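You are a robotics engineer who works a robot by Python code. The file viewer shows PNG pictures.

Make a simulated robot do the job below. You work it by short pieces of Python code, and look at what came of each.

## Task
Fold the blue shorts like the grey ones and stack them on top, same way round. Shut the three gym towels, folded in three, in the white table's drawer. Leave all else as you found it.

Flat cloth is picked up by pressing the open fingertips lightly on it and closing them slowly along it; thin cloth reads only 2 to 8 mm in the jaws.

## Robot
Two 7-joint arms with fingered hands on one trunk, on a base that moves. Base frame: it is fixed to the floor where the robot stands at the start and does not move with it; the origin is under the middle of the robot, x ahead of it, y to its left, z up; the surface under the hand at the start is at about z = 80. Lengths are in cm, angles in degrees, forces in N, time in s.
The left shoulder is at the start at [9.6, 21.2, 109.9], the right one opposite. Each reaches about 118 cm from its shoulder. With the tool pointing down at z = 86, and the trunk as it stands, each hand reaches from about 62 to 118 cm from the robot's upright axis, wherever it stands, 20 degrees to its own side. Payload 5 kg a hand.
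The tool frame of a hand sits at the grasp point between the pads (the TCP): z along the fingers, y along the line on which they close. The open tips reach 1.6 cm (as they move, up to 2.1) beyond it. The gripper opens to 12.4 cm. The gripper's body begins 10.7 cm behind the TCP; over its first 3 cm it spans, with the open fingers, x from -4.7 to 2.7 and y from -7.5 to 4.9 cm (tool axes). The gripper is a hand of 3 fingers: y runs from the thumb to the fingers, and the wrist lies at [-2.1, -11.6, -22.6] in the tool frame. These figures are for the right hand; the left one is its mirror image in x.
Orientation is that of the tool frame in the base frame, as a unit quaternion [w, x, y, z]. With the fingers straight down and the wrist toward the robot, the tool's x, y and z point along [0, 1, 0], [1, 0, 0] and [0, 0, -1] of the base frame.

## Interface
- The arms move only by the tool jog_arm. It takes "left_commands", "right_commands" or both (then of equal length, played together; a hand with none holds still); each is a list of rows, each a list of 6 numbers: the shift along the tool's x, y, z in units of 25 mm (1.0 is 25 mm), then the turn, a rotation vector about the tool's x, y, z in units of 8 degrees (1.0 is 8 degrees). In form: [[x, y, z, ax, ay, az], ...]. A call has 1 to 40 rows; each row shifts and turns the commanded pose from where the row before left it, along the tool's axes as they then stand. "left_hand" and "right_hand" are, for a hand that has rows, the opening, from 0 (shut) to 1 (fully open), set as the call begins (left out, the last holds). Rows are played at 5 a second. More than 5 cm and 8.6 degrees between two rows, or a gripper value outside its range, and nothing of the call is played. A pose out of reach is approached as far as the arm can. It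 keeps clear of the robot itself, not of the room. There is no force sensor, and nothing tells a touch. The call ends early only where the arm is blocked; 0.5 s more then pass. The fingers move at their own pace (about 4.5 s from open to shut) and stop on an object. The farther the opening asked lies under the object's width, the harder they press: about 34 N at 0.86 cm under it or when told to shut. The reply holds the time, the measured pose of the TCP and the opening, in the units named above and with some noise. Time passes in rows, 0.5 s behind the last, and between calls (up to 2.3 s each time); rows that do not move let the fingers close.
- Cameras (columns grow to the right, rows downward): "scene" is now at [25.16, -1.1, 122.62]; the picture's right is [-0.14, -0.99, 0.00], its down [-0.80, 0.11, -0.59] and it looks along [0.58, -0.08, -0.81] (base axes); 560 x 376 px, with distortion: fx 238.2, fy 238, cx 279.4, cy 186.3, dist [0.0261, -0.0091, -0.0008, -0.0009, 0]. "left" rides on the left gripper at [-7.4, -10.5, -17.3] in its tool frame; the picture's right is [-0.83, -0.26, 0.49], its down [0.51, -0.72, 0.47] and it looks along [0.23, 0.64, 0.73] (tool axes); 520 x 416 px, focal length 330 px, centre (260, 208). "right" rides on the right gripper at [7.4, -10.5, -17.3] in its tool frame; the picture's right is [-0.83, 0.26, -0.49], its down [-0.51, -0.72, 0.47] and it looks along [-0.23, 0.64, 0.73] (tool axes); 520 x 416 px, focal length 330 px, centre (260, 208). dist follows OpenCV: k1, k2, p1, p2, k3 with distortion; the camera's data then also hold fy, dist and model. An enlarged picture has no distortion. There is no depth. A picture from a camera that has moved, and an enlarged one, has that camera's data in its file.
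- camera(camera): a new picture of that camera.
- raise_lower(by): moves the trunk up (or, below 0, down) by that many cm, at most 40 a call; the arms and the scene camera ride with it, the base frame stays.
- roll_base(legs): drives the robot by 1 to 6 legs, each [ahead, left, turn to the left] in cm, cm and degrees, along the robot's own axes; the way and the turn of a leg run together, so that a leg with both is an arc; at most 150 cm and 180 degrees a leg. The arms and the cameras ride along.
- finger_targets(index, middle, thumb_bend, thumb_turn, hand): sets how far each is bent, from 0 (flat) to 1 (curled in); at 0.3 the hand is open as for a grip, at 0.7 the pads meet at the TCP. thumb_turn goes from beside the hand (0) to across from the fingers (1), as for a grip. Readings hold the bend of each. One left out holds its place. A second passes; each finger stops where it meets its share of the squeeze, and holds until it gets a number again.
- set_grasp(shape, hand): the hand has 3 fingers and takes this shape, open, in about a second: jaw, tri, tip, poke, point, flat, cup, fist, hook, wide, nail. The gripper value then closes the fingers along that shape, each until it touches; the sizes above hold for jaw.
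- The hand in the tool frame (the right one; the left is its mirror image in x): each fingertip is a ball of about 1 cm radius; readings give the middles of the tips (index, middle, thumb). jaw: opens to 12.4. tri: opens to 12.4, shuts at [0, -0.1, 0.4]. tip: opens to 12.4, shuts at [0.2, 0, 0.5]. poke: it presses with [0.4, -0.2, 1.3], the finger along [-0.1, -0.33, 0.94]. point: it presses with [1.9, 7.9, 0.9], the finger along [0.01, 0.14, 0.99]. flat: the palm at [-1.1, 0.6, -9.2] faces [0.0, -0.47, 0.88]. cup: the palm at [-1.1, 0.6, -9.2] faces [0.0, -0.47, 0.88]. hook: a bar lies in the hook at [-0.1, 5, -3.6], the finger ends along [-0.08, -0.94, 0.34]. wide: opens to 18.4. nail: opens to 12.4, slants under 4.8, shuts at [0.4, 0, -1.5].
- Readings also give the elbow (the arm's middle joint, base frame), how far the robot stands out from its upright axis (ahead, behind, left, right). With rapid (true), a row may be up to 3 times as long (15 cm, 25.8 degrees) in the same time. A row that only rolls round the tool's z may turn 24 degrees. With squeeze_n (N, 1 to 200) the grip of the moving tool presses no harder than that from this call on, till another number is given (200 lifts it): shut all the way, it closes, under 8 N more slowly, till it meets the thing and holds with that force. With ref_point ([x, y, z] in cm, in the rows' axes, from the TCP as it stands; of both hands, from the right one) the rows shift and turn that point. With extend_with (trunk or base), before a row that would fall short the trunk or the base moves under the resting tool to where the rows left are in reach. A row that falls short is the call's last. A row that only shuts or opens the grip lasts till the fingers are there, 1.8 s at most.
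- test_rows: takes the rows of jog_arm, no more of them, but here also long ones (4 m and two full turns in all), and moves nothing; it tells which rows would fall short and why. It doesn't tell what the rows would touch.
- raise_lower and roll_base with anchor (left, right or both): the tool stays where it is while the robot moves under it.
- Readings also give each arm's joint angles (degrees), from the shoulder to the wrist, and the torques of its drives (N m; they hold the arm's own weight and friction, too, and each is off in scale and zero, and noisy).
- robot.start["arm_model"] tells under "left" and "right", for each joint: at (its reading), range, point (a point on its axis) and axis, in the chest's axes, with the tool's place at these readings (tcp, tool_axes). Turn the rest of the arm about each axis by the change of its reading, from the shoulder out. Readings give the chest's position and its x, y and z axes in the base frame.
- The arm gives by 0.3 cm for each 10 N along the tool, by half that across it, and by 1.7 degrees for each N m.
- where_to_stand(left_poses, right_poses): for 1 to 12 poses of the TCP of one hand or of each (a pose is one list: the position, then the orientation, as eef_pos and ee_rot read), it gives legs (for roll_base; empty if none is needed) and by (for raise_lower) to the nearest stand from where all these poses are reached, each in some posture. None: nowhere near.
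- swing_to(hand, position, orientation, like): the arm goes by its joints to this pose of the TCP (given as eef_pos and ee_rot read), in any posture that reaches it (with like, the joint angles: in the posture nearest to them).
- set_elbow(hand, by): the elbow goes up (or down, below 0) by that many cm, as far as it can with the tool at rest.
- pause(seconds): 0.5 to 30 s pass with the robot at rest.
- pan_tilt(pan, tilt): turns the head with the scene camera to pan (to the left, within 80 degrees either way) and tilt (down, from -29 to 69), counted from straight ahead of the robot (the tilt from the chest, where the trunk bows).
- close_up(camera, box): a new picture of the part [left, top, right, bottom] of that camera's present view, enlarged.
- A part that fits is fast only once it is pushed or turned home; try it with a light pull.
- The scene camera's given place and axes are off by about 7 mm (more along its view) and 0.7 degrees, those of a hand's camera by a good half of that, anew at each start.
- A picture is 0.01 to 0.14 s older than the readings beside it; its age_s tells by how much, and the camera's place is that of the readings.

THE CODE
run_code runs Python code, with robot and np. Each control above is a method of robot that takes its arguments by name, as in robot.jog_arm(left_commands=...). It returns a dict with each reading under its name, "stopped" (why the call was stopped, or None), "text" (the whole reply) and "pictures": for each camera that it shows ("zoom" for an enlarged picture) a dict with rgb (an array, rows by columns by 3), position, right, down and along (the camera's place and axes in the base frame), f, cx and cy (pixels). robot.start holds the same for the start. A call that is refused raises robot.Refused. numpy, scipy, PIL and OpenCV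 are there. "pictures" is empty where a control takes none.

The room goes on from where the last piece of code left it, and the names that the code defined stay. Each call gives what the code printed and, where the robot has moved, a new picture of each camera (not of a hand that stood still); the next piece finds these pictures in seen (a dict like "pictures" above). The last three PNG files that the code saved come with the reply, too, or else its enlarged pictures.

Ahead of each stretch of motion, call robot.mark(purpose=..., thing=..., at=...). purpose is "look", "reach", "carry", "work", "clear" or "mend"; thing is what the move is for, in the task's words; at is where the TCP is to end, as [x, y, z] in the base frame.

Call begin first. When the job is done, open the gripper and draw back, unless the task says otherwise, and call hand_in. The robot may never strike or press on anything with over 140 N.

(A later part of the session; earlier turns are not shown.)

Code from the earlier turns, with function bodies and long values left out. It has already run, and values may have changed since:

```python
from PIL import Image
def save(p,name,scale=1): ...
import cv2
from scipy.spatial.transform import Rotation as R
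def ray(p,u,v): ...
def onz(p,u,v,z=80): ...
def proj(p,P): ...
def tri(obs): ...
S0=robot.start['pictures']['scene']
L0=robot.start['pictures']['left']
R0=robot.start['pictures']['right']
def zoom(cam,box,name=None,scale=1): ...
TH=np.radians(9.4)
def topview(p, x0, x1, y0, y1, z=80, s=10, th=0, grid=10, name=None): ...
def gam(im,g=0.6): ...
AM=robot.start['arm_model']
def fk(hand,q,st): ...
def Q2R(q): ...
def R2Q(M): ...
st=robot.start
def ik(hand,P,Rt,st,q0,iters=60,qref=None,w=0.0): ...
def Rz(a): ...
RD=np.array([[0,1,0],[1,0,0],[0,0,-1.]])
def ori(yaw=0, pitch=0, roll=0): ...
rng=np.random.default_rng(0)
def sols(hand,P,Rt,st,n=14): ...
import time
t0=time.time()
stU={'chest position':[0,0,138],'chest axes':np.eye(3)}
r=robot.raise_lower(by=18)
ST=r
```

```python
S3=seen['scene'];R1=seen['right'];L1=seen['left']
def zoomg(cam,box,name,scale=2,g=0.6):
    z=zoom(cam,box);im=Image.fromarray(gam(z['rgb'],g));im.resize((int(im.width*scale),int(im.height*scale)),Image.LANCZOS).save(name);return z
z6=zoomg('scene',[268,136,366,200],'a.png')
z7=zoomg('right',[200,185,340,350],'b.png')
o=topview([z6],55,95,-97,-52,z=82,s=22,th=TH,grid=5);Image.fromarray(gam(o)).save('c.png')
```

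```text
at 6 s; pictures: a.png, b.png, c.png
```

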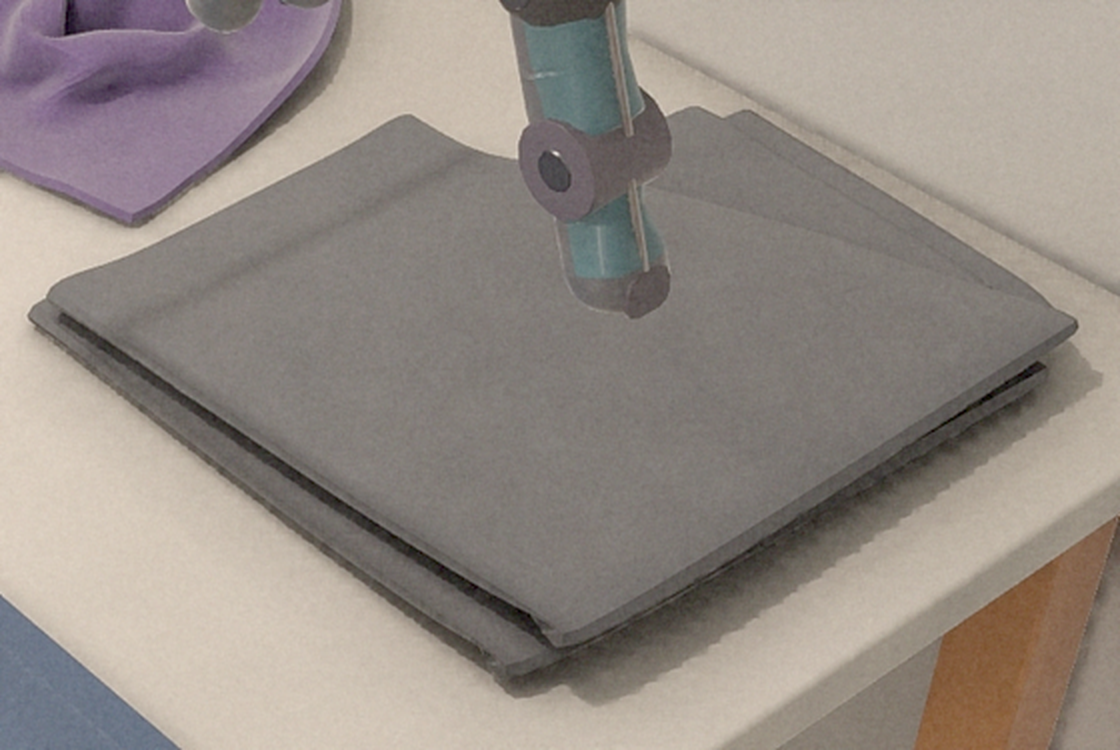

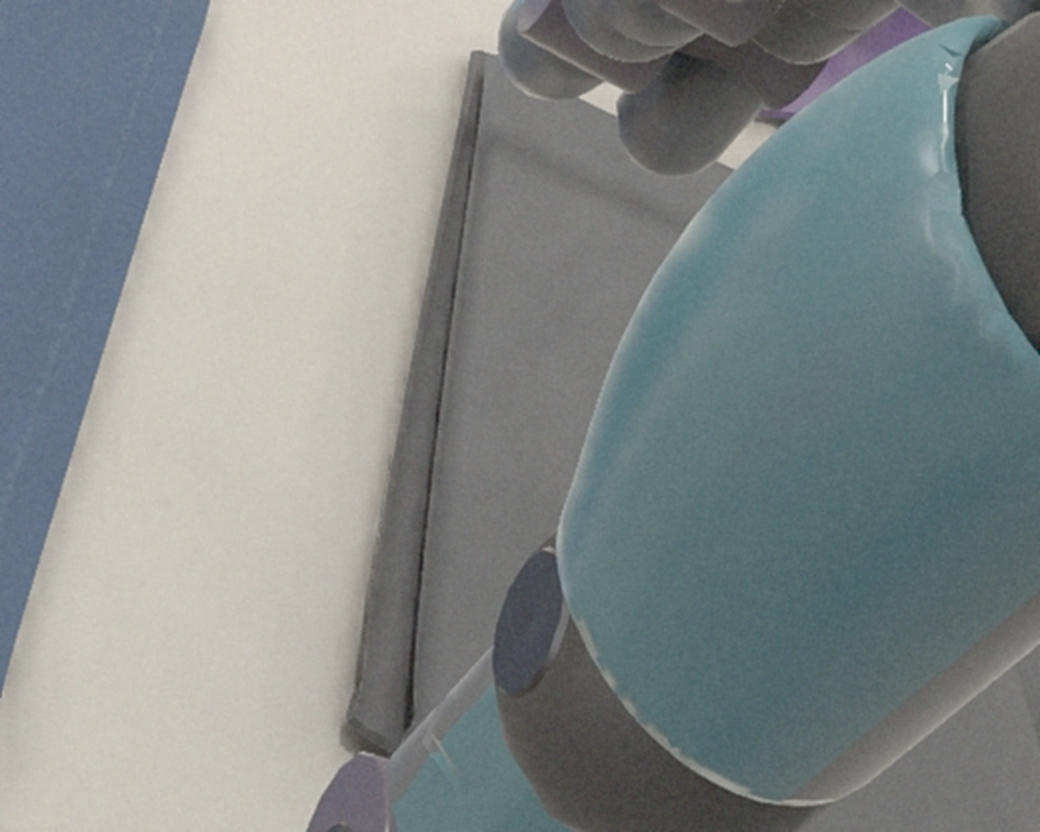

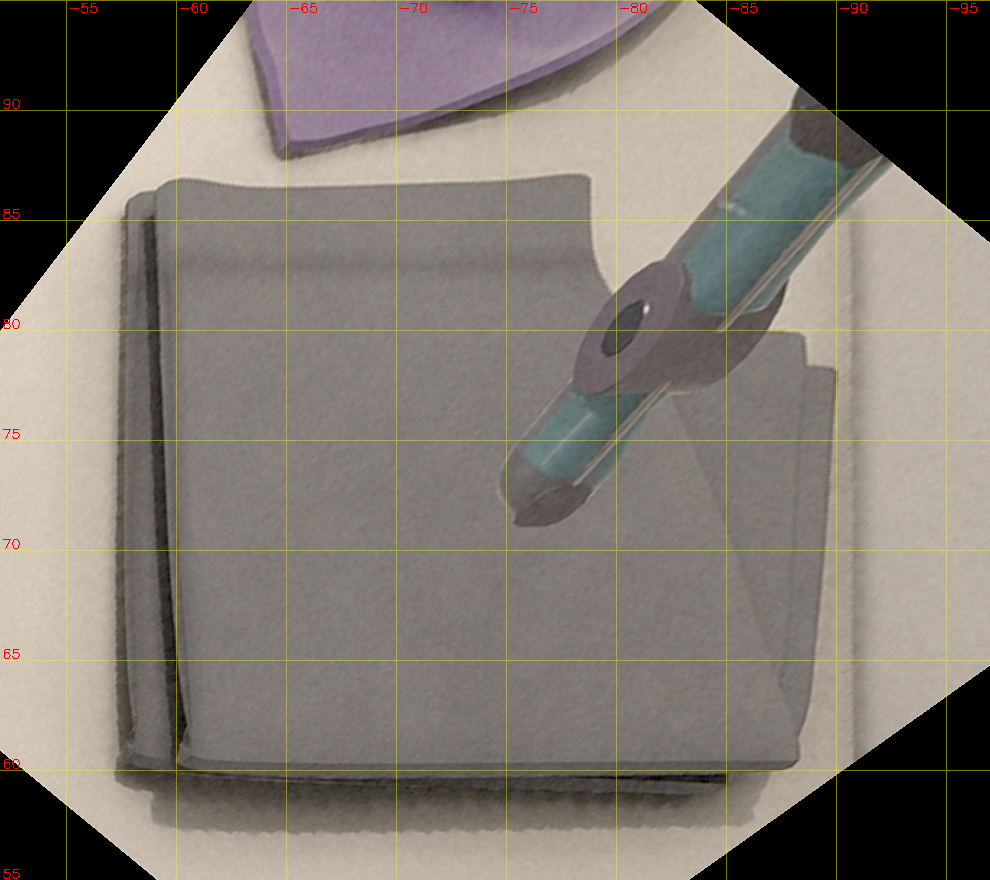

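```python
def zoomc(cam,box,name,n=6,scale=2,lo=None,hi=None):
    zs=[zoom(cam,box) for i in range(n)];a=np.mean([z['rgb'].astype(float) for z in zs],0)
    z=dict(zs[0]);z['rgb']=a.round().astype(np.uint8)
    lo=np.percentile(a,0.5) if lo is None else lo;hi=np.percentile(a,99) if hi is None else hi
    im=Image.fromarray((255*np.clip((a-lo)/(hi-lo),0,1)**0.7).astype(np.uint8))
    if name: im.resize((int(im.width*scale),int(im.height*scale)),Image.LANCZOS).save(name)
    return z
za=zoomc('scene',[268,150,300,178],'a.png',hi=120)
zb=zoomc('scene',[298,175,336,200],'b.png',hi=120)
zc=zoomc('scene',[330,143,368,183],'c.png',hi=120)
```

```text
at 6 s; pictures: a.png, b.png, c.png
```

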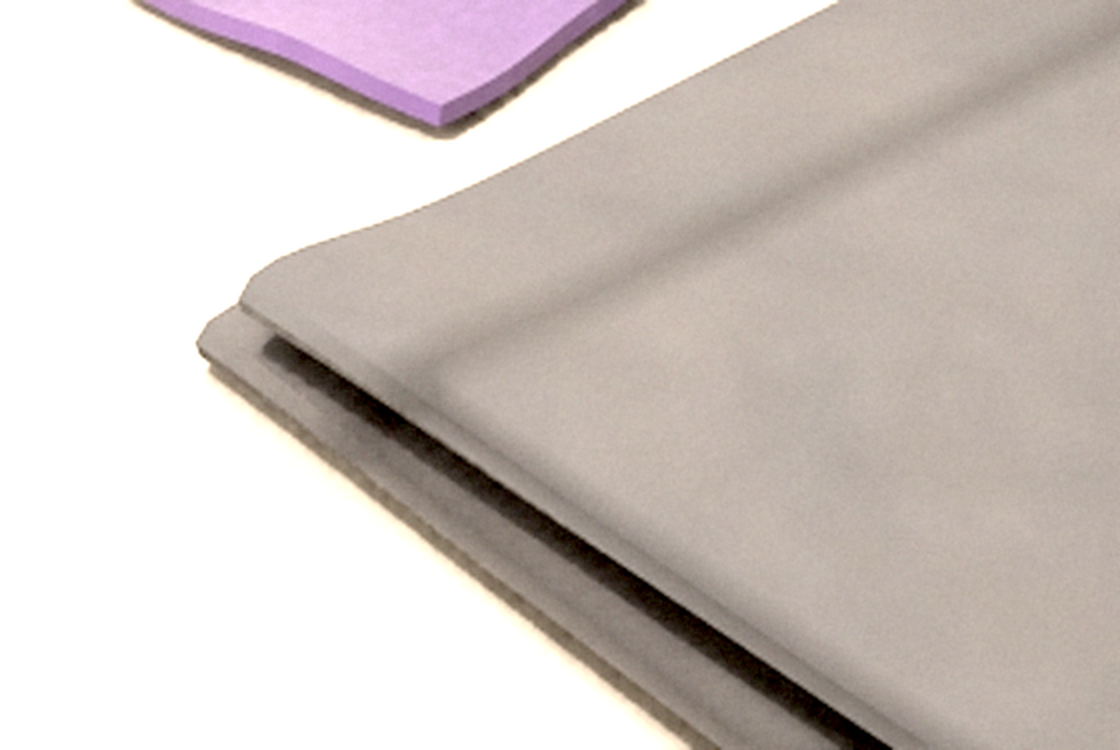

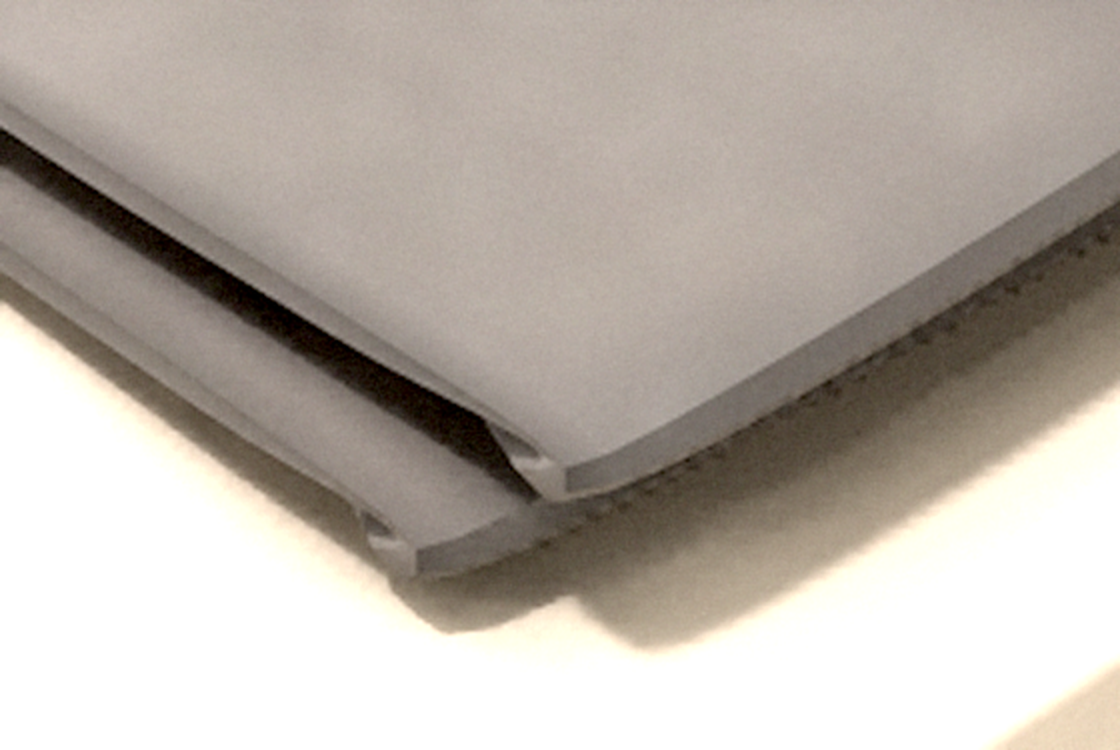

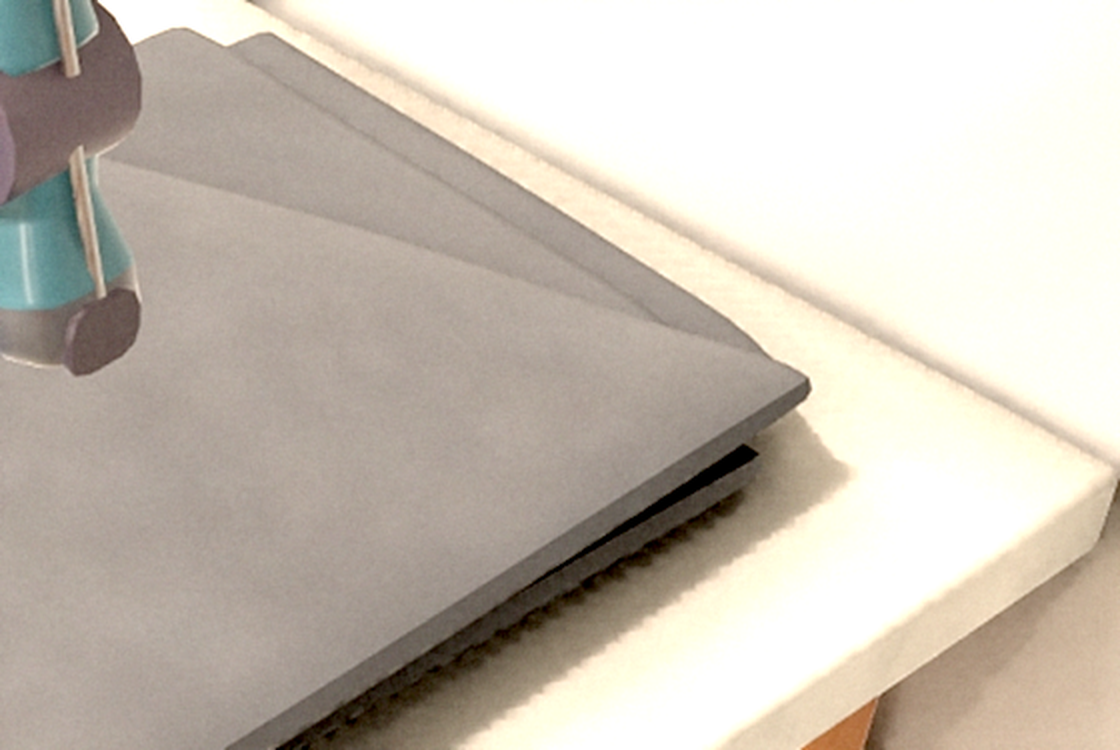

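```python
TH=np.radians(9.2);RT=Rz(9.2)
def T2B(p): return RT@np.array(p,float)
def B2T(p): return RT.T@np.array(p,float)
def onT(p,u,v,z=80): return B2T(onz(p,u,v,z))
def projT(p,P): return proj(p,np.atleast_2d(np.array(P,float))@RT.T)
def triT(obs):
    X,e=tri(obs);return B2T(X),np.round(e,2)
def tv(p,x0,x1,y0,y1,z=80,s=10,grid=5,name='a.png',g=0.8,pts=None):
    o=gam(topview(p,x0,x1,y0,y1,z=z,s=s,th=TH,grid=grid),g).copy()
    if pts is not None:
        for q in pts: cv2.circle(o,(int((y1-q[1])*s),int((x1-q[0])*s)),4,(255,0,0),1)
    if name: Image.fromarray(o).save(name)
    return o
CMD={}
def pose(h,s=None):
    s=s or ST;return B2T(s[h+'_eef_pos']),RT.T@Q2R(s[h+'_ee_rot'])
def sync(hs=('left','right')):
    for h in hs: CMD[h]=pose(h)
def basepose(s=None):
    s=s or ST;x,y,a=s['robot x, y, heading'];p=B2T([x,y,0]);return np.array([p[0],p[1],a-9.2])
def ypr(M):
    e=R.from_matrix(M@RD.T).as_euler('ZYX',degrees=True);return np.array([e[0],-e[1],e[2]])
def tips(h,s=None):
    s=s or ST;p,M=pose(h,s);return p+np.array(s[h+'_fingertips'])@M.T
def show(s=None,hs=('left','right')):
    s=s or ST
    print('t',s['t'],'stopped',s['stopped'],'base',basepose(s),'chest',B2T(s['chest position']))
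    for h in hs:
        p,M=pose(h,s)
        print(' ',h,p,'ypr',ypr(M).round(1),'gap',s[h+'_finger_gap'],'err',(p-CMD[h][0]) if h in CMD else '','elbow',B2T(s[h+'_elbow']).round(0),'q',np.round(s[h+'_joint angles']).astype(int))
def mark(purpose,thing,at): robot.mark(purpose=purpose,thing=thing,at=[float(round(v,1)) for v in T2B(at)])
from scipy.spatial.transform import Slerp
from scipy.interpolate import PchipInterpolator
def traj(h,wps,n=None,v=3.5,w=7.0,ease=True,start=None):
    """wps: list of (pos,Rot or None); smooth path through them; returns poses"""
    p0,M0=start or CMD[h];P=[p0];Ms=[M0]
    for wp in wps:
        P.append(np.array(wp[0],float));Ms.append(Ms[-1] if wp[1] is None else wp[1])
    P=np.array(P);Rs=R.from_matrix(np.array(Ms))
    d=np.maximum(np.linalg.norm(np.diff(P,axis=0),axis=1)/v,np.degrees((Rs[:-1].inv()*Rs[1:]).magnitude())/w)+1e-4
    s=np.r_[0,np.cumsum(d)]
    N=n or max(1,int(np.ceil(s[-1]*(1.15 if ease else 1))))
    u=np.arange(1,N+1)/N
    if ease and N>3:
        a=0.13;vv=np.minimum(1,np.minimum((np.arange(N)+.7)/(a*N+1),(N-np.arange(N)-.3)/(a*N+1)));u=np.cumsum(vv)/vv.sum()
    ss=np.clip(u*s[-1],0,s[-1])
    Pi=PchipInterpolator(s,P)(ss) if len(P)>2 else P[0]+np.outer(ss/s[-1],P[1]-P[0])
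    return list(zip(Pi,Slerp(s,Rs)(ss).as_matrix()))
def rows_of(h,poses,start=None):
    p,M=start or CMD[h];out=[]
    for q,N in poses:
        out.append([float(x) for x in np.r_[M.T@(q-p)/2.5,np.degrees(R.from_matrix(M.T@N).as_rotvec())/8]]);p,M=q,N
    return out
def play(L=None,Rr=None,lh=None,rh=None,quiet=False,**kw):
    global ST
    n=max(len(L or []),len(Rr or []));seq={}
    for h,s,g in (('left',L,lh),('right',Rr,rh)):
        if s or g is not None:
            s=list(s or [CMD[h]]);seq[h]=s
    n=max(len(s) for s in seq.values())
    for h in seq: seq[h]+= [seq[h][-1]]*(n-len(seq[h]))
    for i in range(0,n,40):
        a=dict(kw)
        for h,g in (('left',lh),('right',rh)):
            if h in seq:
                a[h+'_commands']=rows_of(h,seq[h][i:i+40])
                if g is not None and i==0: a[h+'_hand']=float(g)
        ST=robot.jog_arm(**a)
        for h in seq: CMD[h]=seq[h][min(i+40,n)-1]
        if ST['stopped']:
            print('STOPPED',ST['stopped']);show();sync(tuple(seq));return ST
    if not quiet: show(hs=tuple(seq))
    return ST
def both(lw=None,rw=None,v=3.5,w=7.0,n=None,ease=True):
    if n is None: n=max(len(traj(h,x,v=v,w=w,ease=ease)) for h,x in (('left',lw),('right',rw)) if x)
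    return (traj('left',lw,n=n,v=v,w=w,ease=ease) if lw else None,traj('right',rw,n=n,v=v,w=w,ease=ease) if rw else None)
def move(lw=None,rw=None,lh=None,rh=None,v=3.5,w=7.0,n=None,ease=True,**kw):
    L,Rr=both(lw,rw,v,w,n,ease);return play(L,Rr,lh,rh,**kw)
def test(L=None,Rr=None):
    a={}
    for h,s in (('left',L),('right',Rr)):
        if s:
            if len(s)>40: s=[s[int(round(i))] for i in np.linspace(0,len(s)-1,40)]
            a[h+'_commands']=rows_of(h,s)
    r=robot.test_rows(**a);print(r['text']);return r
def chest_at(bx,by,hd,s=None):
    s=s or ST;x,y,a=s['robot x, y, heading'];M=Rz(hd+9.2-a)
    return {'chest position':M@(np.array(s['chest position'])-[x,y,0])+T2B([bx,by,0]),'chest axes':(M@np.array(s['chest axes']).T).T}
def reach(h,P,M,s=None,n=10):
    o=sols(h,T2B(P),RT@M,s or ST,n)
    if not o: return None
    o.sort(key=lambda a:a[1][2]);return len(o),B2T(o[0][1]).round(0),B2T(o[-1][1]).round(0),o[len(o)//2][0].round()
def goto(bx,by,hd,**kw):
    global ST
    b=basepose();d=Rz(-b[2])@np.array([bx-b[0],by-b[1],0]);dt=hd-b[2];a=np.radians(dt)
    k=1 if abs(a)<1e-3 else (a/2)/np.sin(a/2);d=k*(Rz(-dt/2)@d)
    ST=robot.roll_base(legs=[[float(d[0]),float(d[1]),float(dt)]],**kw);sync();show();return ST
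sync();show()
for b in ((14,-10,0),(16,-12,-5)):
    c=chest_at(*b);print(b)
    for h,P,M in (('right',[115.5,-45,81],ori()),('right',[61,-45,83],ori()),('right',[61,-45,83],ori(0,30)),('left',[105.5,-3,81],ori()),('left',[71,-3,83],ori()),('left',[71,-3,83],ori(0,30))):
        print(h,P,ypr(M),reach(h,P,M,c))
```

```text
t 6.5 stopped None base [-0.28 -0.13 -9.  ] chest [  4.43  -0.74 128.5 ]
  left [ 84.27   5.57 111.22] ypr [-9.5  0.  -0.3] gap 12.36 err [0. 0. 0.] elbow [ 49.  33. 105.] q [  78   26  -27  100   32 -102   29]
  right [ 55.9  -47.11 109.58] ypr [-9.2 -0.4  0.1] gap 12.38 err [0. 0. 0.] elbow [  7. -66. 146.] q [  3 115  14 125  73 -46  58]
(14, -10, 0)
right [115.5, -45, 81] [ 0. -0.  0.] (10, array([ 60., -43., 103.]), array([ 61., -52., 113.]), array([ 82.,  25., -42.,  43.,  42., -52.,   7.]))
right [61, -45, 83] [ 0. -0.  0.] (10, array([ 10., -52.,  86.]), array([ 25., -79., 125.]), array([ -3.,  67.,  -0., 138.,  28., -62.,  51.]))
right [61, -45, 83] [ 0. 30.  0.] (10, array([ -4., -50.,  91.]), array([ 25., -79., 124.]), array([-23.,  56.,   4., 138., -25., -37.,  75.]))
left [105.5, -3, 81] [ 0. -0.  0.] (7, array([54., 15., 93.]), array([ 60.,  27., 105.]), array([ 76.,  20., -54.,  73.,  26., -68.,  43.]))
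left [71, -3, 83] [ 0. -0.  0.] (9, array([22., -5., 82.]), array([ 61.,  38., 128.]), array([ 59.,  41., -62., 129.,  16., -91.,  69.]))
left [71, -3, 83] [ 0. 30.  0.] (10, array([12., 16., 81.]), array([ 59.,  38., 116.]), array([  3., -14., -10., 132., -16., -45.,  -3.]))
(16, -12, -5)
right [115.5, -45, 81] [ 0. -0.  0.] (8, array([ 60., -43., 102.]), array([ 62., -55., 114.]), array([ 85.,  21., -52.,  45.,  45., -51.,  13.]))
right [61, -45, 83] [ 0. -0.  0.] (10, array([ 14., -38.,  80.]), array([ 36., -79., 134.]), array([ 21.,  72., -28., 139.,  24., -63.,  59.]))
right [61, -45, 83] [ 0. 30.  0.] (10, array([  5., -23.,  84.]), array([ 27., -81., 123.]), array([  4.,  77., -33., 139., -37., -52.,  98.]))
left [105.5, -3, 81] [ 0. -0.  0.] (9, array([53.,  6., 89.]), array([ 63.,  30., 109.]), array([ 67.,  26., -42.,  82.,  22., -72.,  40.]))
left [71, -3, 83] [ 0. -0.  0.] (10, array([24.,  6., 80.]), array([ 60.,  40., 122.]), array([ 41.,  42., -43., 134.,  11., -93.,  60.]))
left [71, -3, 83] [ 0. 30.  0.] (10, array([10., 13., 82.]), array([ 47.,  43., 103.]), array([ 31.,  46., -53., 136., -32., -77.,  74.]))
at 6 s; pictures: none, as the robot has not moved
```

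```python
mark('reach','blue shorts',[78,-47,109.5])
goto(14,-10,0)
ST=robot.pan_tilt(pan=-12,tilt=42)
print(ST['stands out'])
```

```text
t 8.6 stopped None base [13.85 -9.79 -0.8 ] chest [ 18.49 -10.09 128.49]
  left [ 96.57   7.82 111.39] ypr [-1.1 -0.  -0.3] gap 12.36 err [0. 0. 0.] elbow [ 58.  30. 105.] q [  78   26  -27  100   32 -103   29]
  right [ 76.31 -48.35 109.79] ypr [-0.8 -0.2  0. ] gap 12.38 err [0. 0. 0.] elbow [ 30. -74. 146.] q [  3 116  14 125  73 -46  58]
[92.0, 26.0, 50.0, 74.0]
at 10 s; pictures: scene, right, left
```

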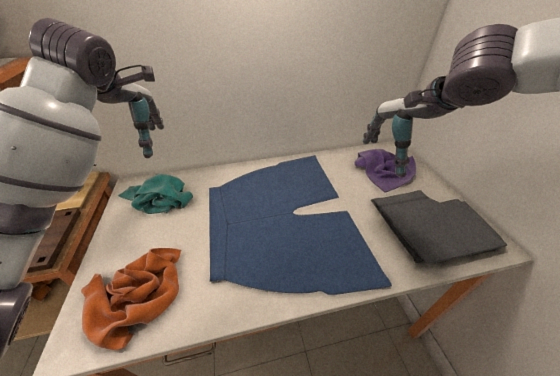

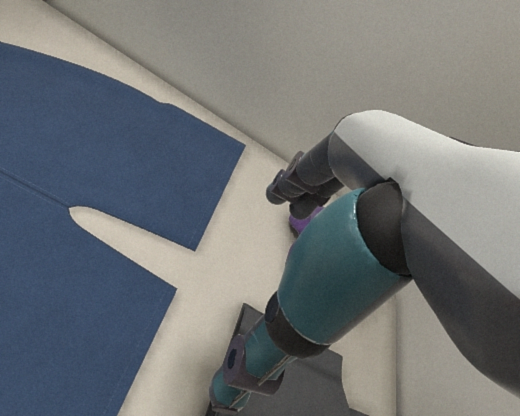

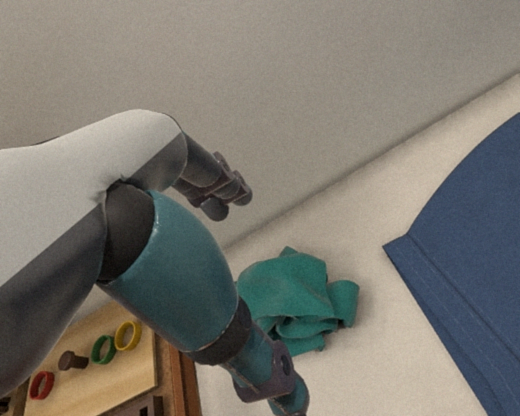

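```python
S4=robot.camera(camera='scene')['pictures']['scene'];R2=robot.camera(camera='right')['pictures']['right'];L2=robot.camera(camera='left')['pictures']['left']
show()
zs4=zoom('scene',[195,145,405,300])
zg=zoomc('scene',[365,180,515,280],'b.png',n=4,hi=130)
tv([S4,zs4,zg],50,130,-100,40,z=80.3,s=9,grid=10,name='a.png')
o1=tv([L2],85,127,-25,15,z=80.3,s=14,name=None);o2=tv([R2],85,127,-65,-25,z=80.3,s=14,name=None)
Image.fromarray(np.hstack([o1,o2])).save('c.png')
```

```text
t 9.8 stopped None base [13.85 -9.79 -0.8 ] chest [ 18.53 -10.12 128.49]
  left [ 96.61   7.79 111.35] ypr [-1.1 -0.  -0.3] gap 12.36 err [ 0.04 -0.03 -0.04] elbow [ 58.  30. 105.] q [  78   26  -27  100   32 -103   29]
  right [ 76.35 -48.38 109.75] ypr [-0.8 -0.3  0. ] gap 12.38 err [ 0.04 -0.03 -0.04] elbow [ 30. -74. 146.] q [  3 115  14 125  73 -46  58]
at 10 s; pictures: b.png, a.png, c.png
```

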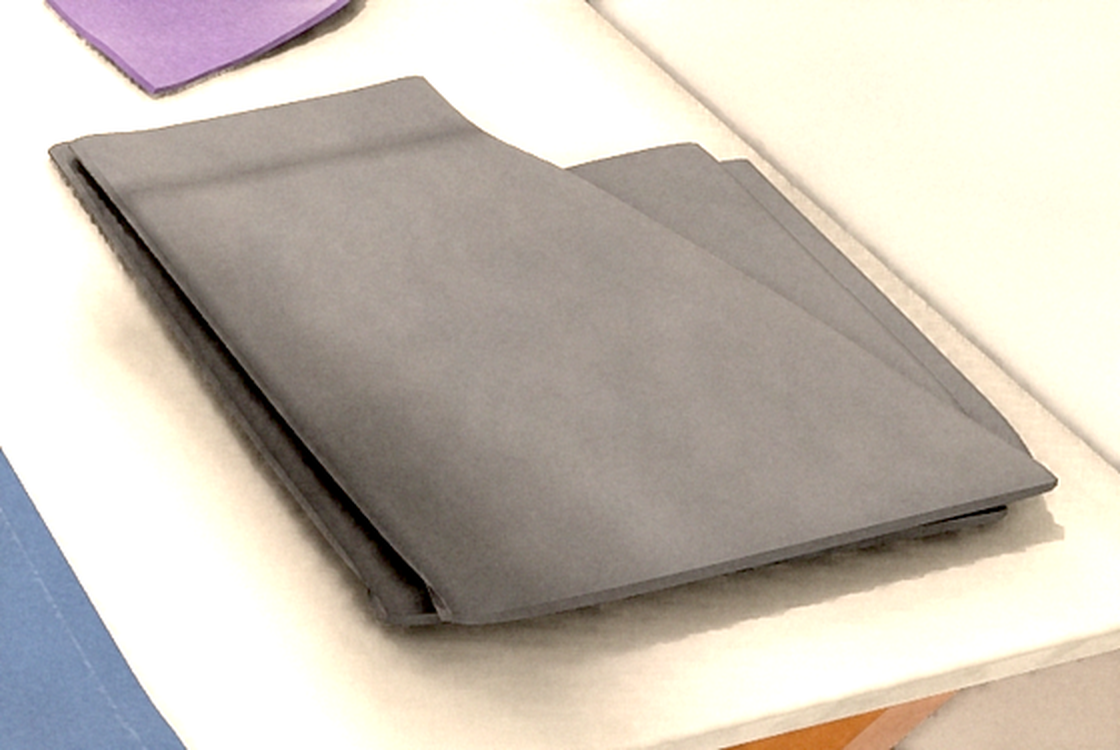

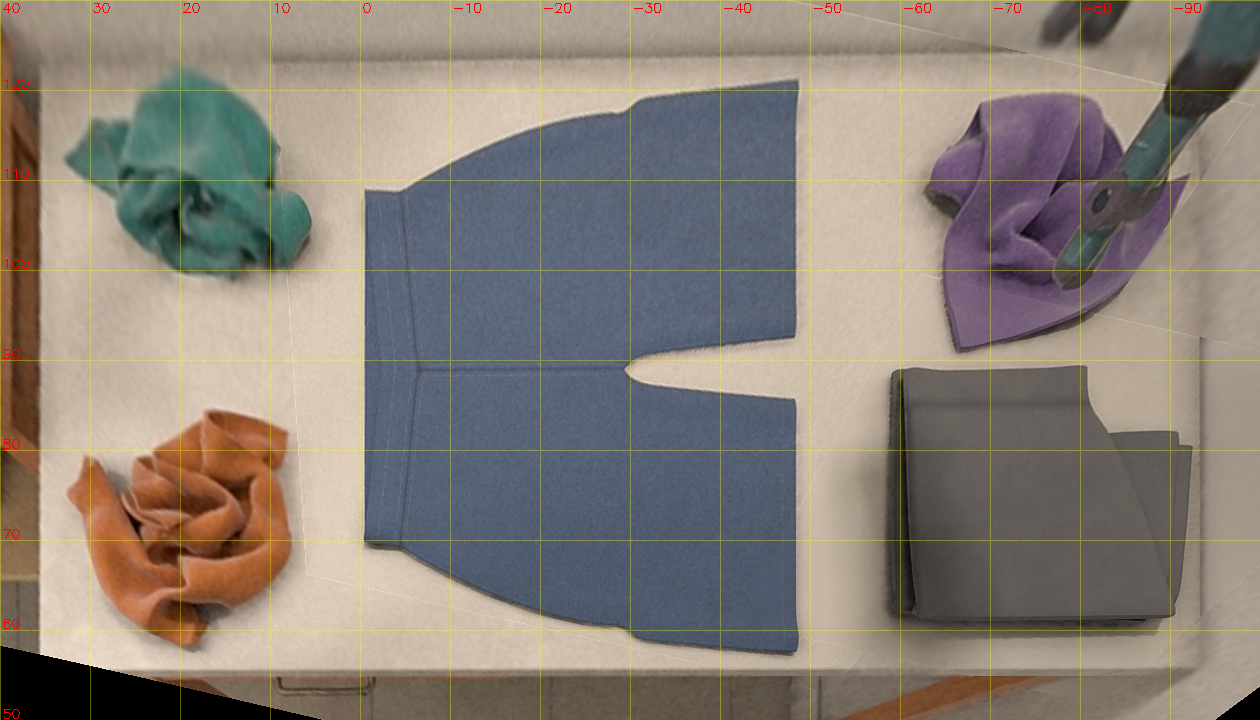

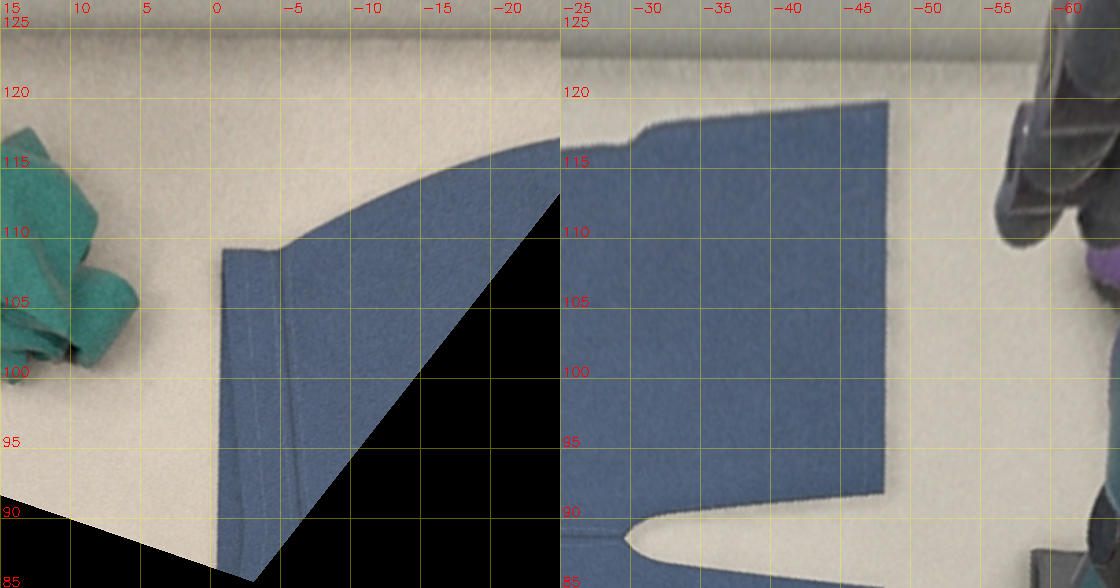

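```python
mark('reach','blue shorts',[115.5,-45.3,81.5])
L,Rr=both([([105.5,-3.3,89],ori()),([106,-3.3,84.5],ori())],[([112,-45.5,91],ori()),([115.3,-45.3,84.5],ori())],v=2.8)
test(L,Rr)
play(L,Rr,lh=0.33,rh=0.33)
for h in ('left','right'): print(ST[h+'_fingertips'],ST[h+'_bend'],ST[h+'_joint torques'])
```

```text
right hand would fall short: row 18, 19, 20 (row 18: joint 1, 2 at its end (1 is at the shoulder); short by 1.8 cm and 0.0 degrees; another posture of the arm reaches the last pose; with extend_with the robot looks for a place from which the rows are in reach)
left fingertips at the last pose, as now bent (base frame): [[112.3, 13.9, 84.0], [111.9, 16.4, 83.9], [98.1, 12.5, 84.3]]
right fingertips at the last pose, as now bent (base frame): [[128.0, -24.3, 83.9], [128.4, -26.8, 83.8], [114.0, -27.5, 84.2]]
t 14.0 stopped None base [13.84 -9.79 -0.8 ] chest [ 18.5  -10.12 128.48]
  left [105.86  -3.36  85.75] ypr [ 0.  -0.3 -0.2] gap 4.0 err [-0.14 -0.06  1.25] elbow [57. 20. 98.] q [ 71  14 -38  75  18 -76  32]
  right [113.75 -45.49  87.8 ] ypr [-0.2 -0.1 -0.2] gap 3.94 err [-1.55 -0.19  3.3 ] elbow [ 62. -55. 126.] q [-66 147  62  53  90 -34  28]
[[-0.88, 2.99, 0.58], [1.51, 3.0, 0.47], [0.06, -3.1, 0.37]] [0.57, 0.57, 0.57, 1.0] [56.62, -0.75, 11.92, 9.18, -0.15, 2.1, 0.56]
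[[0.83, 2.93, 0.56], [-1.49, 3.0, 0.52], [0.04, -3.12, 0.33]] [0.57, 0.57, 0.58, 1.0] [50.92, -1.78, 12.21, -4.62, 0.14, 1.0, -0.09]
at 14 s; pictures: scene, right, left
```

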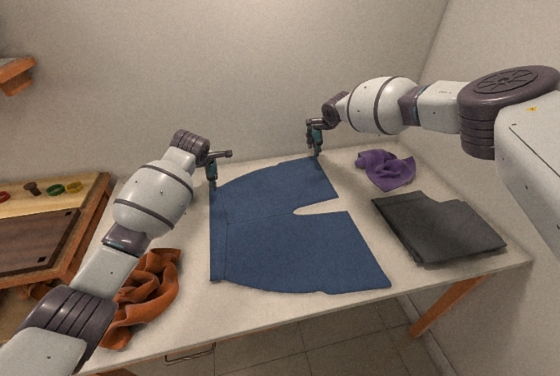

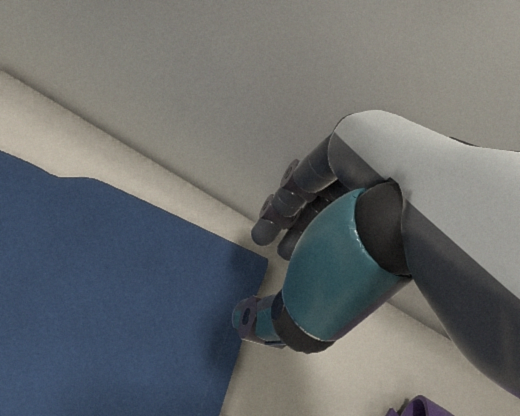

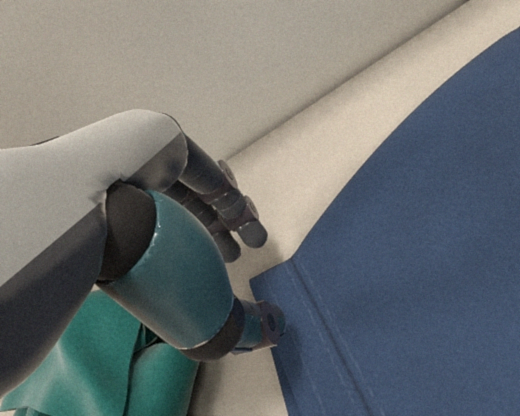

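```python
sync();print(ST['text'][:300])
def chest_dz(c,dz):
    # approximate chest after raising by dz
    C=np.array(c['chest axes']).T;fw=np.cross(C[:,1],[0,0,1.]);a=np.radians(-0.65*dz)
    return {'chest position':np.array(c['chest position'])+fw*(-0.195*dz)+[0,0,0.97*dz],'chest axes':(R.from_rotvec(C[:,1]*a).as_matrix()@C).T}
qR=ST['right_joint angles'];qL=ST['left_joint angles']
for b,dz in (((13.85,-9.8,-.8),0),((13.85,-9.8,8),0),((16,-9,8),0),((18,-9.8,0),0),((13.85,-9.8,-.8),-6),((16,-8,10),-3)):
    c=chest_dz(chest_at(*b),dz)
    q,e,pts=ik('right',T2B([115.8,-45.3,80.8]),RT@ori(),c,qR,iters=150)
    q2,e2,pts2=ik('left',T2B([106,-3.3,80.8]),RT@ori(),c,qL,iters=150)
    print(b,dz,q.round(),round(e,2),B2T(pts[3]).round(),'|',q2.round(),round(e2,2))
```

```text
t: 14.0
left_eef_pos: [105.04, 13.61, 85.75]
left_ee_rot: [0.0, 0.648, 0.762, -0.003]
left_finger_gap: 4.0
left_shape: jaw
left_bend: [0.57, 0.57, 0.57, 1.0]
left_fingertips: [[-0.88, 2.99, 0.58], [1.51, 3.0, 0.47], [0.06, -3.1, 0.37]]
left_joint angles: [71.0, 14.4, -37.5, 75.4, 18.0, -76.0, 32.4]

(13.85, -9.8, -0.8) 0 [-64. 145.  49.  61.  77. -18.  50.] 5.33 [ 61. -57. 127.] | [ 69.  14. -38.  72.  17. -71.  33.] 0.0
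(13.85, -9.8, 8) 0 [-64. 144.  40.  51. 111. -20.  24.] 0.02 [ 67. -51. 126.] | [ 73.   4. -43.  64.  16. -68.  30.] 0.0
(16, -9, 8) 0 [-64. 139.  45.  57.  96. -21.  33.] 0.01 [ 67. -53. 127.] | [ 71.   5. -44.  69.  15. -70.  32.] 0.0
(18, -9.8, 0) 0 [-64. 145.  48.  61.  83. -21.  44.] 1.73 [ 65. -56. 127.] | [ 65.  16. -39.  80.  16. -74.  35.] 0.0
(13.85, -9.8, -0.8) -6 [-64. 145.  65.  55.  84. -31.  31.] 1.4 [ 62. -57. 119.] | [ 74.  15. -37.  78.  17. -78.  32.] 0.0
(16, -8, 10) -3 [-64. 130.  58.  61.  84. -28.  34.] 0.0 [ 65. -56. 123.] | [ 74.   2. -44.  70.  15. -73.  32.] 0.01
at 14 s; pictures: none, as the robot has not moved
```

```python
def ok(L=None,Rr=None,verbose=False):
    a={}
    for h,s in (('left',L),('right',Rr)):
        if s:
            if len(s)>40: s=[s[int(round(i))] for i in np.linspace(0,len(s)-1,40)]
            a[h+'_commands']=rows_of(h,s)
    t=robot.test_rows(**a)['text'];good='fall short' not in t
    if verbose or not good: print('\n'.join(l for l in t.split('\n') if 'fingertips' not in l))
    return good
_play=play
def play(L=None,Rr=None,lh=None,rh=None,quiet=False,check=True,**kw):
    if check and (L or Rr) and not ok(L,Rr): raise RuntimeError('out of reach')
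    r=_play(L,Rr,lh,rh,quiet,**kw)
    extra=r['text'].split('t:')[0].strip()
    if extra: print('NOTE',extra)
    return r
mark('reach','blue shorts',[115.5,-45.3,81.5])
goto(15.5,-9,8.5,anchor='both')
print(ok(*both([([106,-3.3,80.5],ori())],[([115.6,-45.3,80.5],ori())]),verbose=True))
move([([106,-3.3,84],ori())],[([115.3,-45.2,84],ori())],v=2)
for h in ('left','right'): print(ST[h+'_joint torques'])
```

```text
t 16.1 stopped None base [15.97 -9.26  8.6 ] chest [ 20.1   -8.61 128.51]
  left [105.86  -3.24  85.74] ypr [-0.   0.   0.2] gap 4.0 err [0. 0. 0.] elbow [56. 20. 99.] q [ 73   4 -43  71  16 -74  31]
  right [113.74 -45.39  87.79] ypr [0.1 0.2 0.1] gap 3.94 err [0. 0. 0.] elbow [ 63. -58. 129.] q [-61 130  56  66  83 -31  37]
every row is in reach
True
t 17.3 stopped None base [15.99 -9.25  8.6 ] chest [ 20.05  -8.57 128.54]
  left [106.04  -3.27  84.01] ypr [ 0.1 -0.   0. ] gap 4.0 err [0.04 0.03 0.01] elbow [56. 19. 98.] q [ 73   4 -43  69  16 -73  31]
  right [115.3  -45.08  84.07] ypr [0.1 0.2 0.1] gap 3.94 err [-0.    0.12  0.07] elbow [ 65. -55. 127.] q [-64 135  53  60  88 -27  34]
[57.09, -7.99, 10.13, 9.53, -0.07, 2.05, 0.49]
[45.33, -0.19, 12.14, -5.1, 0.06, 1.21, -0.12]
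at 17 s; pictures: scene, right, left
```

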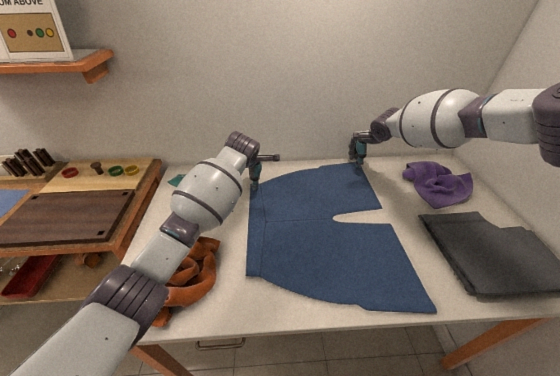

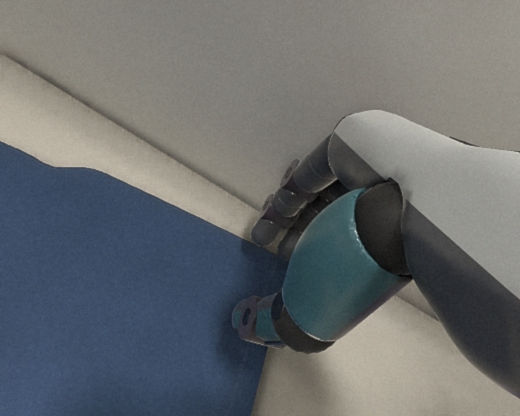

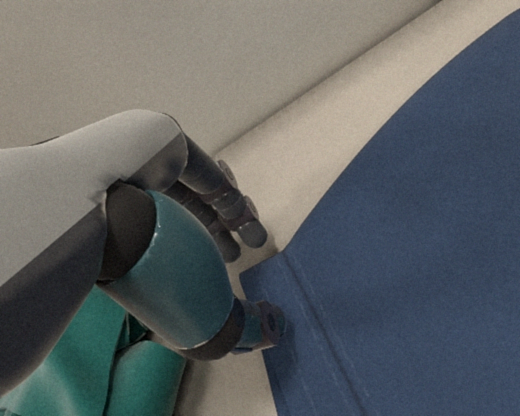

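```python
R3=seen['right'];L3=seen['left']
def overlay(z,pts,name=None,scale=2,g=0.7,rad=1.0,col=(255,0,0)):
    im=cv2.resize(gam(z['rgb'],g),None,fx=scale,fy=scale,interpolation=cv2.INTER_CUBIC)
    for P in pts:
        uv=projT(z,P)[0];d=np.linalg.norm(T2B(P)-z['position'])
        c=(int((uv[0]+.5)*scale),int((uv[1]+.5)*scale))
        cv2.circle(im,c,max(2,int(rad*z['f']/d*scale)),col,1);cv2.circle(im,c,2,col,-1)
    if name: Image.fromarray(im).save(name)
    return im
zl=zoom('left',[190,200,340,380]);zr=zoom('right',[190,180,340,360])
tl=tips('left');tr=tips('right');print(tl,tr)
overlay(zl,list(tl)+[[p[0],p[1],81.3] for p in tl],'a.png');overlay(zr,list(tr)+[[p[0],p[1],81.3] for p in tr],'b.png')
print('waist corner',triT([(L3,239,273),(L2,382.5,247),(L1,317,205),(L0,269,143)]))
print('waistband end',triT([(L3,285,251),(L2,407,233),(L1,335,191),(L0,293,124)]))
print('hem far',triT([(R2,246,146),(R1,241,77),(R0,280,12)]))
print('crotch',triT([(R2,69,210),(R1,114,124),(R0,136.5,38)]))
o1=tv([L3],100,126,-18,8,z=80.3,s=20,name=None);o2=tv([R3],100,126,-55,-29,z=80.3,s=20,name=None)
Image.fromarray(np.hstack([o1,o2])).save('c.png')
```

```text
[[109.03  -4.14  83.43]
 [109.04  -1.75  83.54]
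 [102.94  -3.21  83.64]] [[118.22 -44.25  83.52]
 [118.3  -46.57  83.56]
 [112.18 -45.05  83.73]]
waist corner (array([108.58,  -1.05,  81.06]), array([0.26, 0.14, 0.26, 0.11]))
waistband end (array([108.59,  -5.09,  80.94]), array([0.16, 0.22, 0.18, 0.18]))
hem far (array([119.83, -48.63,  80.07]), array([0.1 , 0.09, 0.02]))
crotch (array([ 88.69, -29.69,  79.5 ]), array([0.07, 0.12, 0.1 ]))
at 17 s; pictures: a.png, b.png, c.png
```

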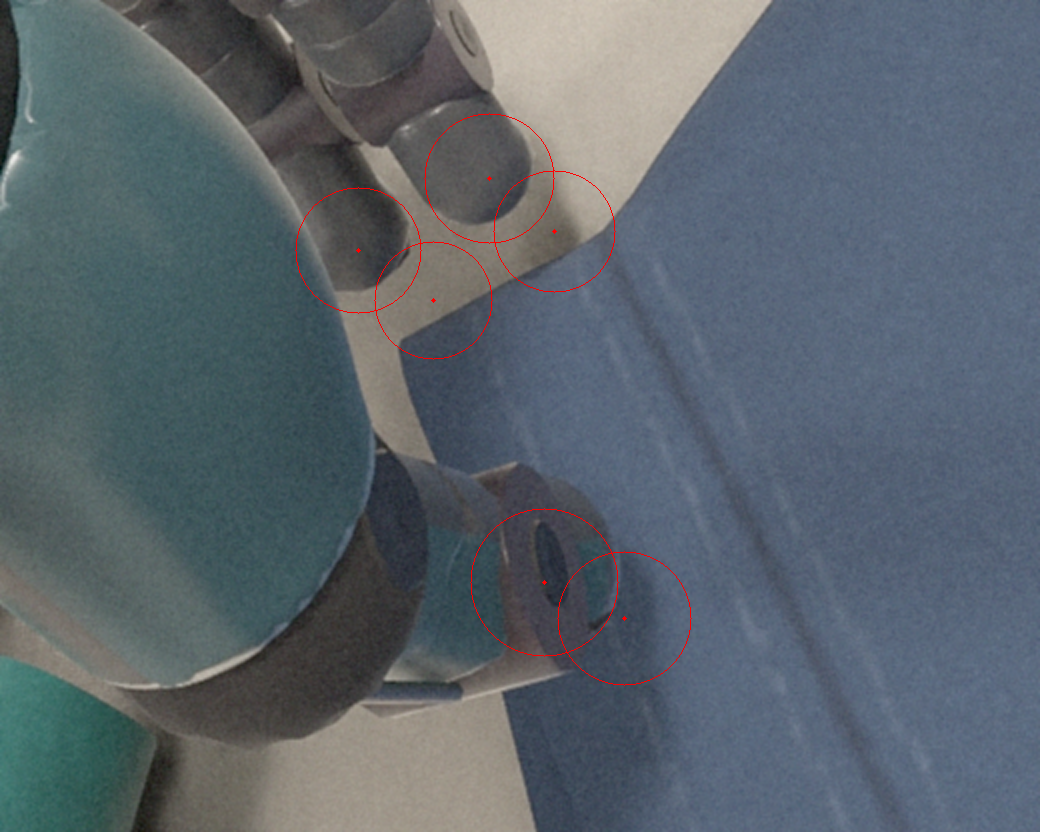

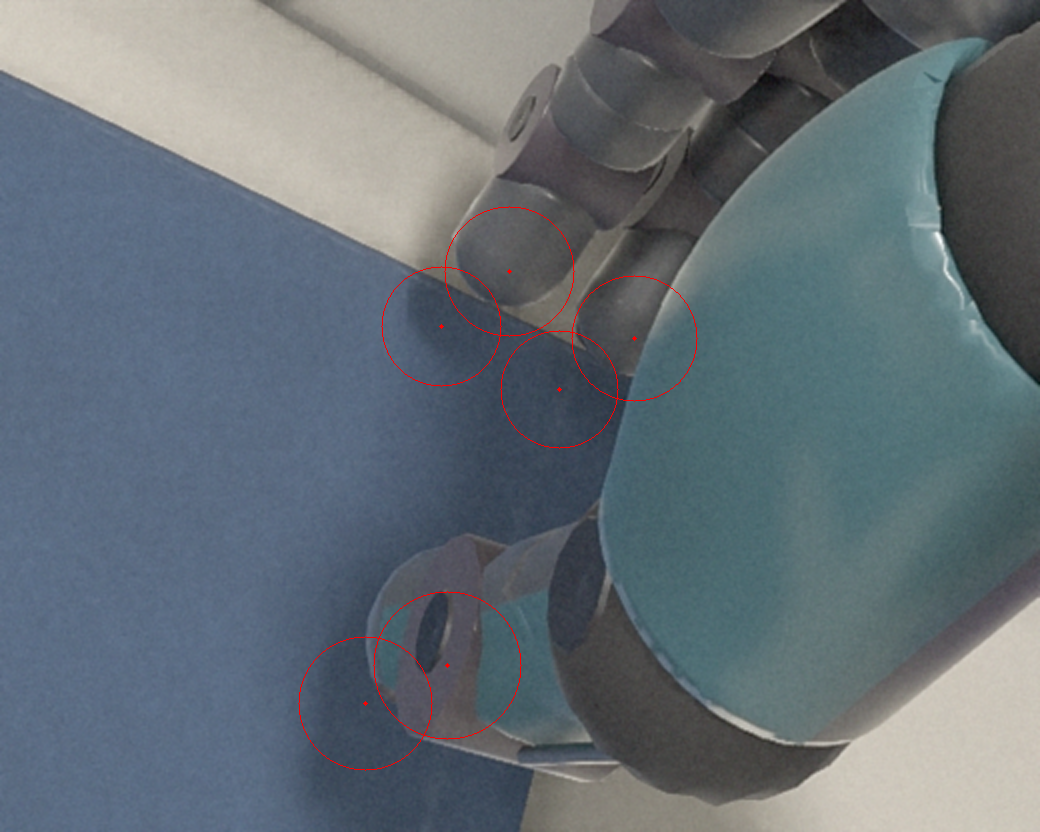

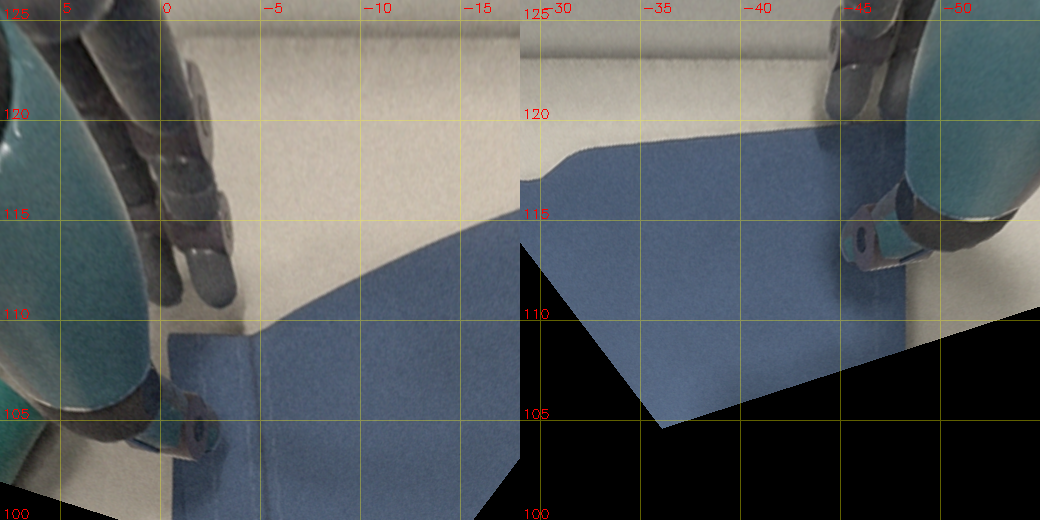

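```python
def Jac(h,s):
    p,Rc,pts,axs=fk(h,s[h+'_joint angles'],s);return np.vstack([np.cross(axs,p-pts).T/100,axs.T])
def tq(h,n=4):
    return np.mean([robot.camera(camera=h)[h+'_joint torques'] for i in range(n)],0)
def force(h,t1,t0,s=None):
    J=Jac(h,s or ST)[:3];w=np.array([1,1,1.3,2,3,3,3.])
    F=np.linalg.lstsq((J.T)*w[:,None],-(np.array(t1)-np.array(t0))*w,rcond=None)[0];return B2T(F)
move([([104.8,-3.6,82.8],ori())],[([115.7,-45.2,82.6],ori())],n=3,quiet=True)
t0={h:np.array(ST[h+'_joint torques']) for h in ('left','right')}
print([robot.camera(camera='left')['left_joint torques'] for i in range(3)])
for dz in (0.5,0.4):
    move([(CMD['left'][0]-[0,0,dz],None)],[(CMD['right'][0]-[0,0,dz],None)],n=1,quiet=True)
    for h in ('left','right'):
        print(h,CMD[h][0],pose(h)[0]-CMD[h][0],ypr(pose(h)[1]),force(h,ST[h+'_joint torques'],t0[h]),ST[h+'_joint torques'],ST[h+'_fingertips'])
```

```text
Traceback (most recent call last):
  File "code19", line 11, in <module>
    print([robot.camera(camera='left')['left_joint torques'] for i in range(3)])
           ~~~~~~~~~~~~~~~~~~~~~~~~~~~^^^^^^^^^^^^^^^^^^^^^^
KeyError: 'left_joint torques'
at 18 s; pictures: scene, right, left
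```

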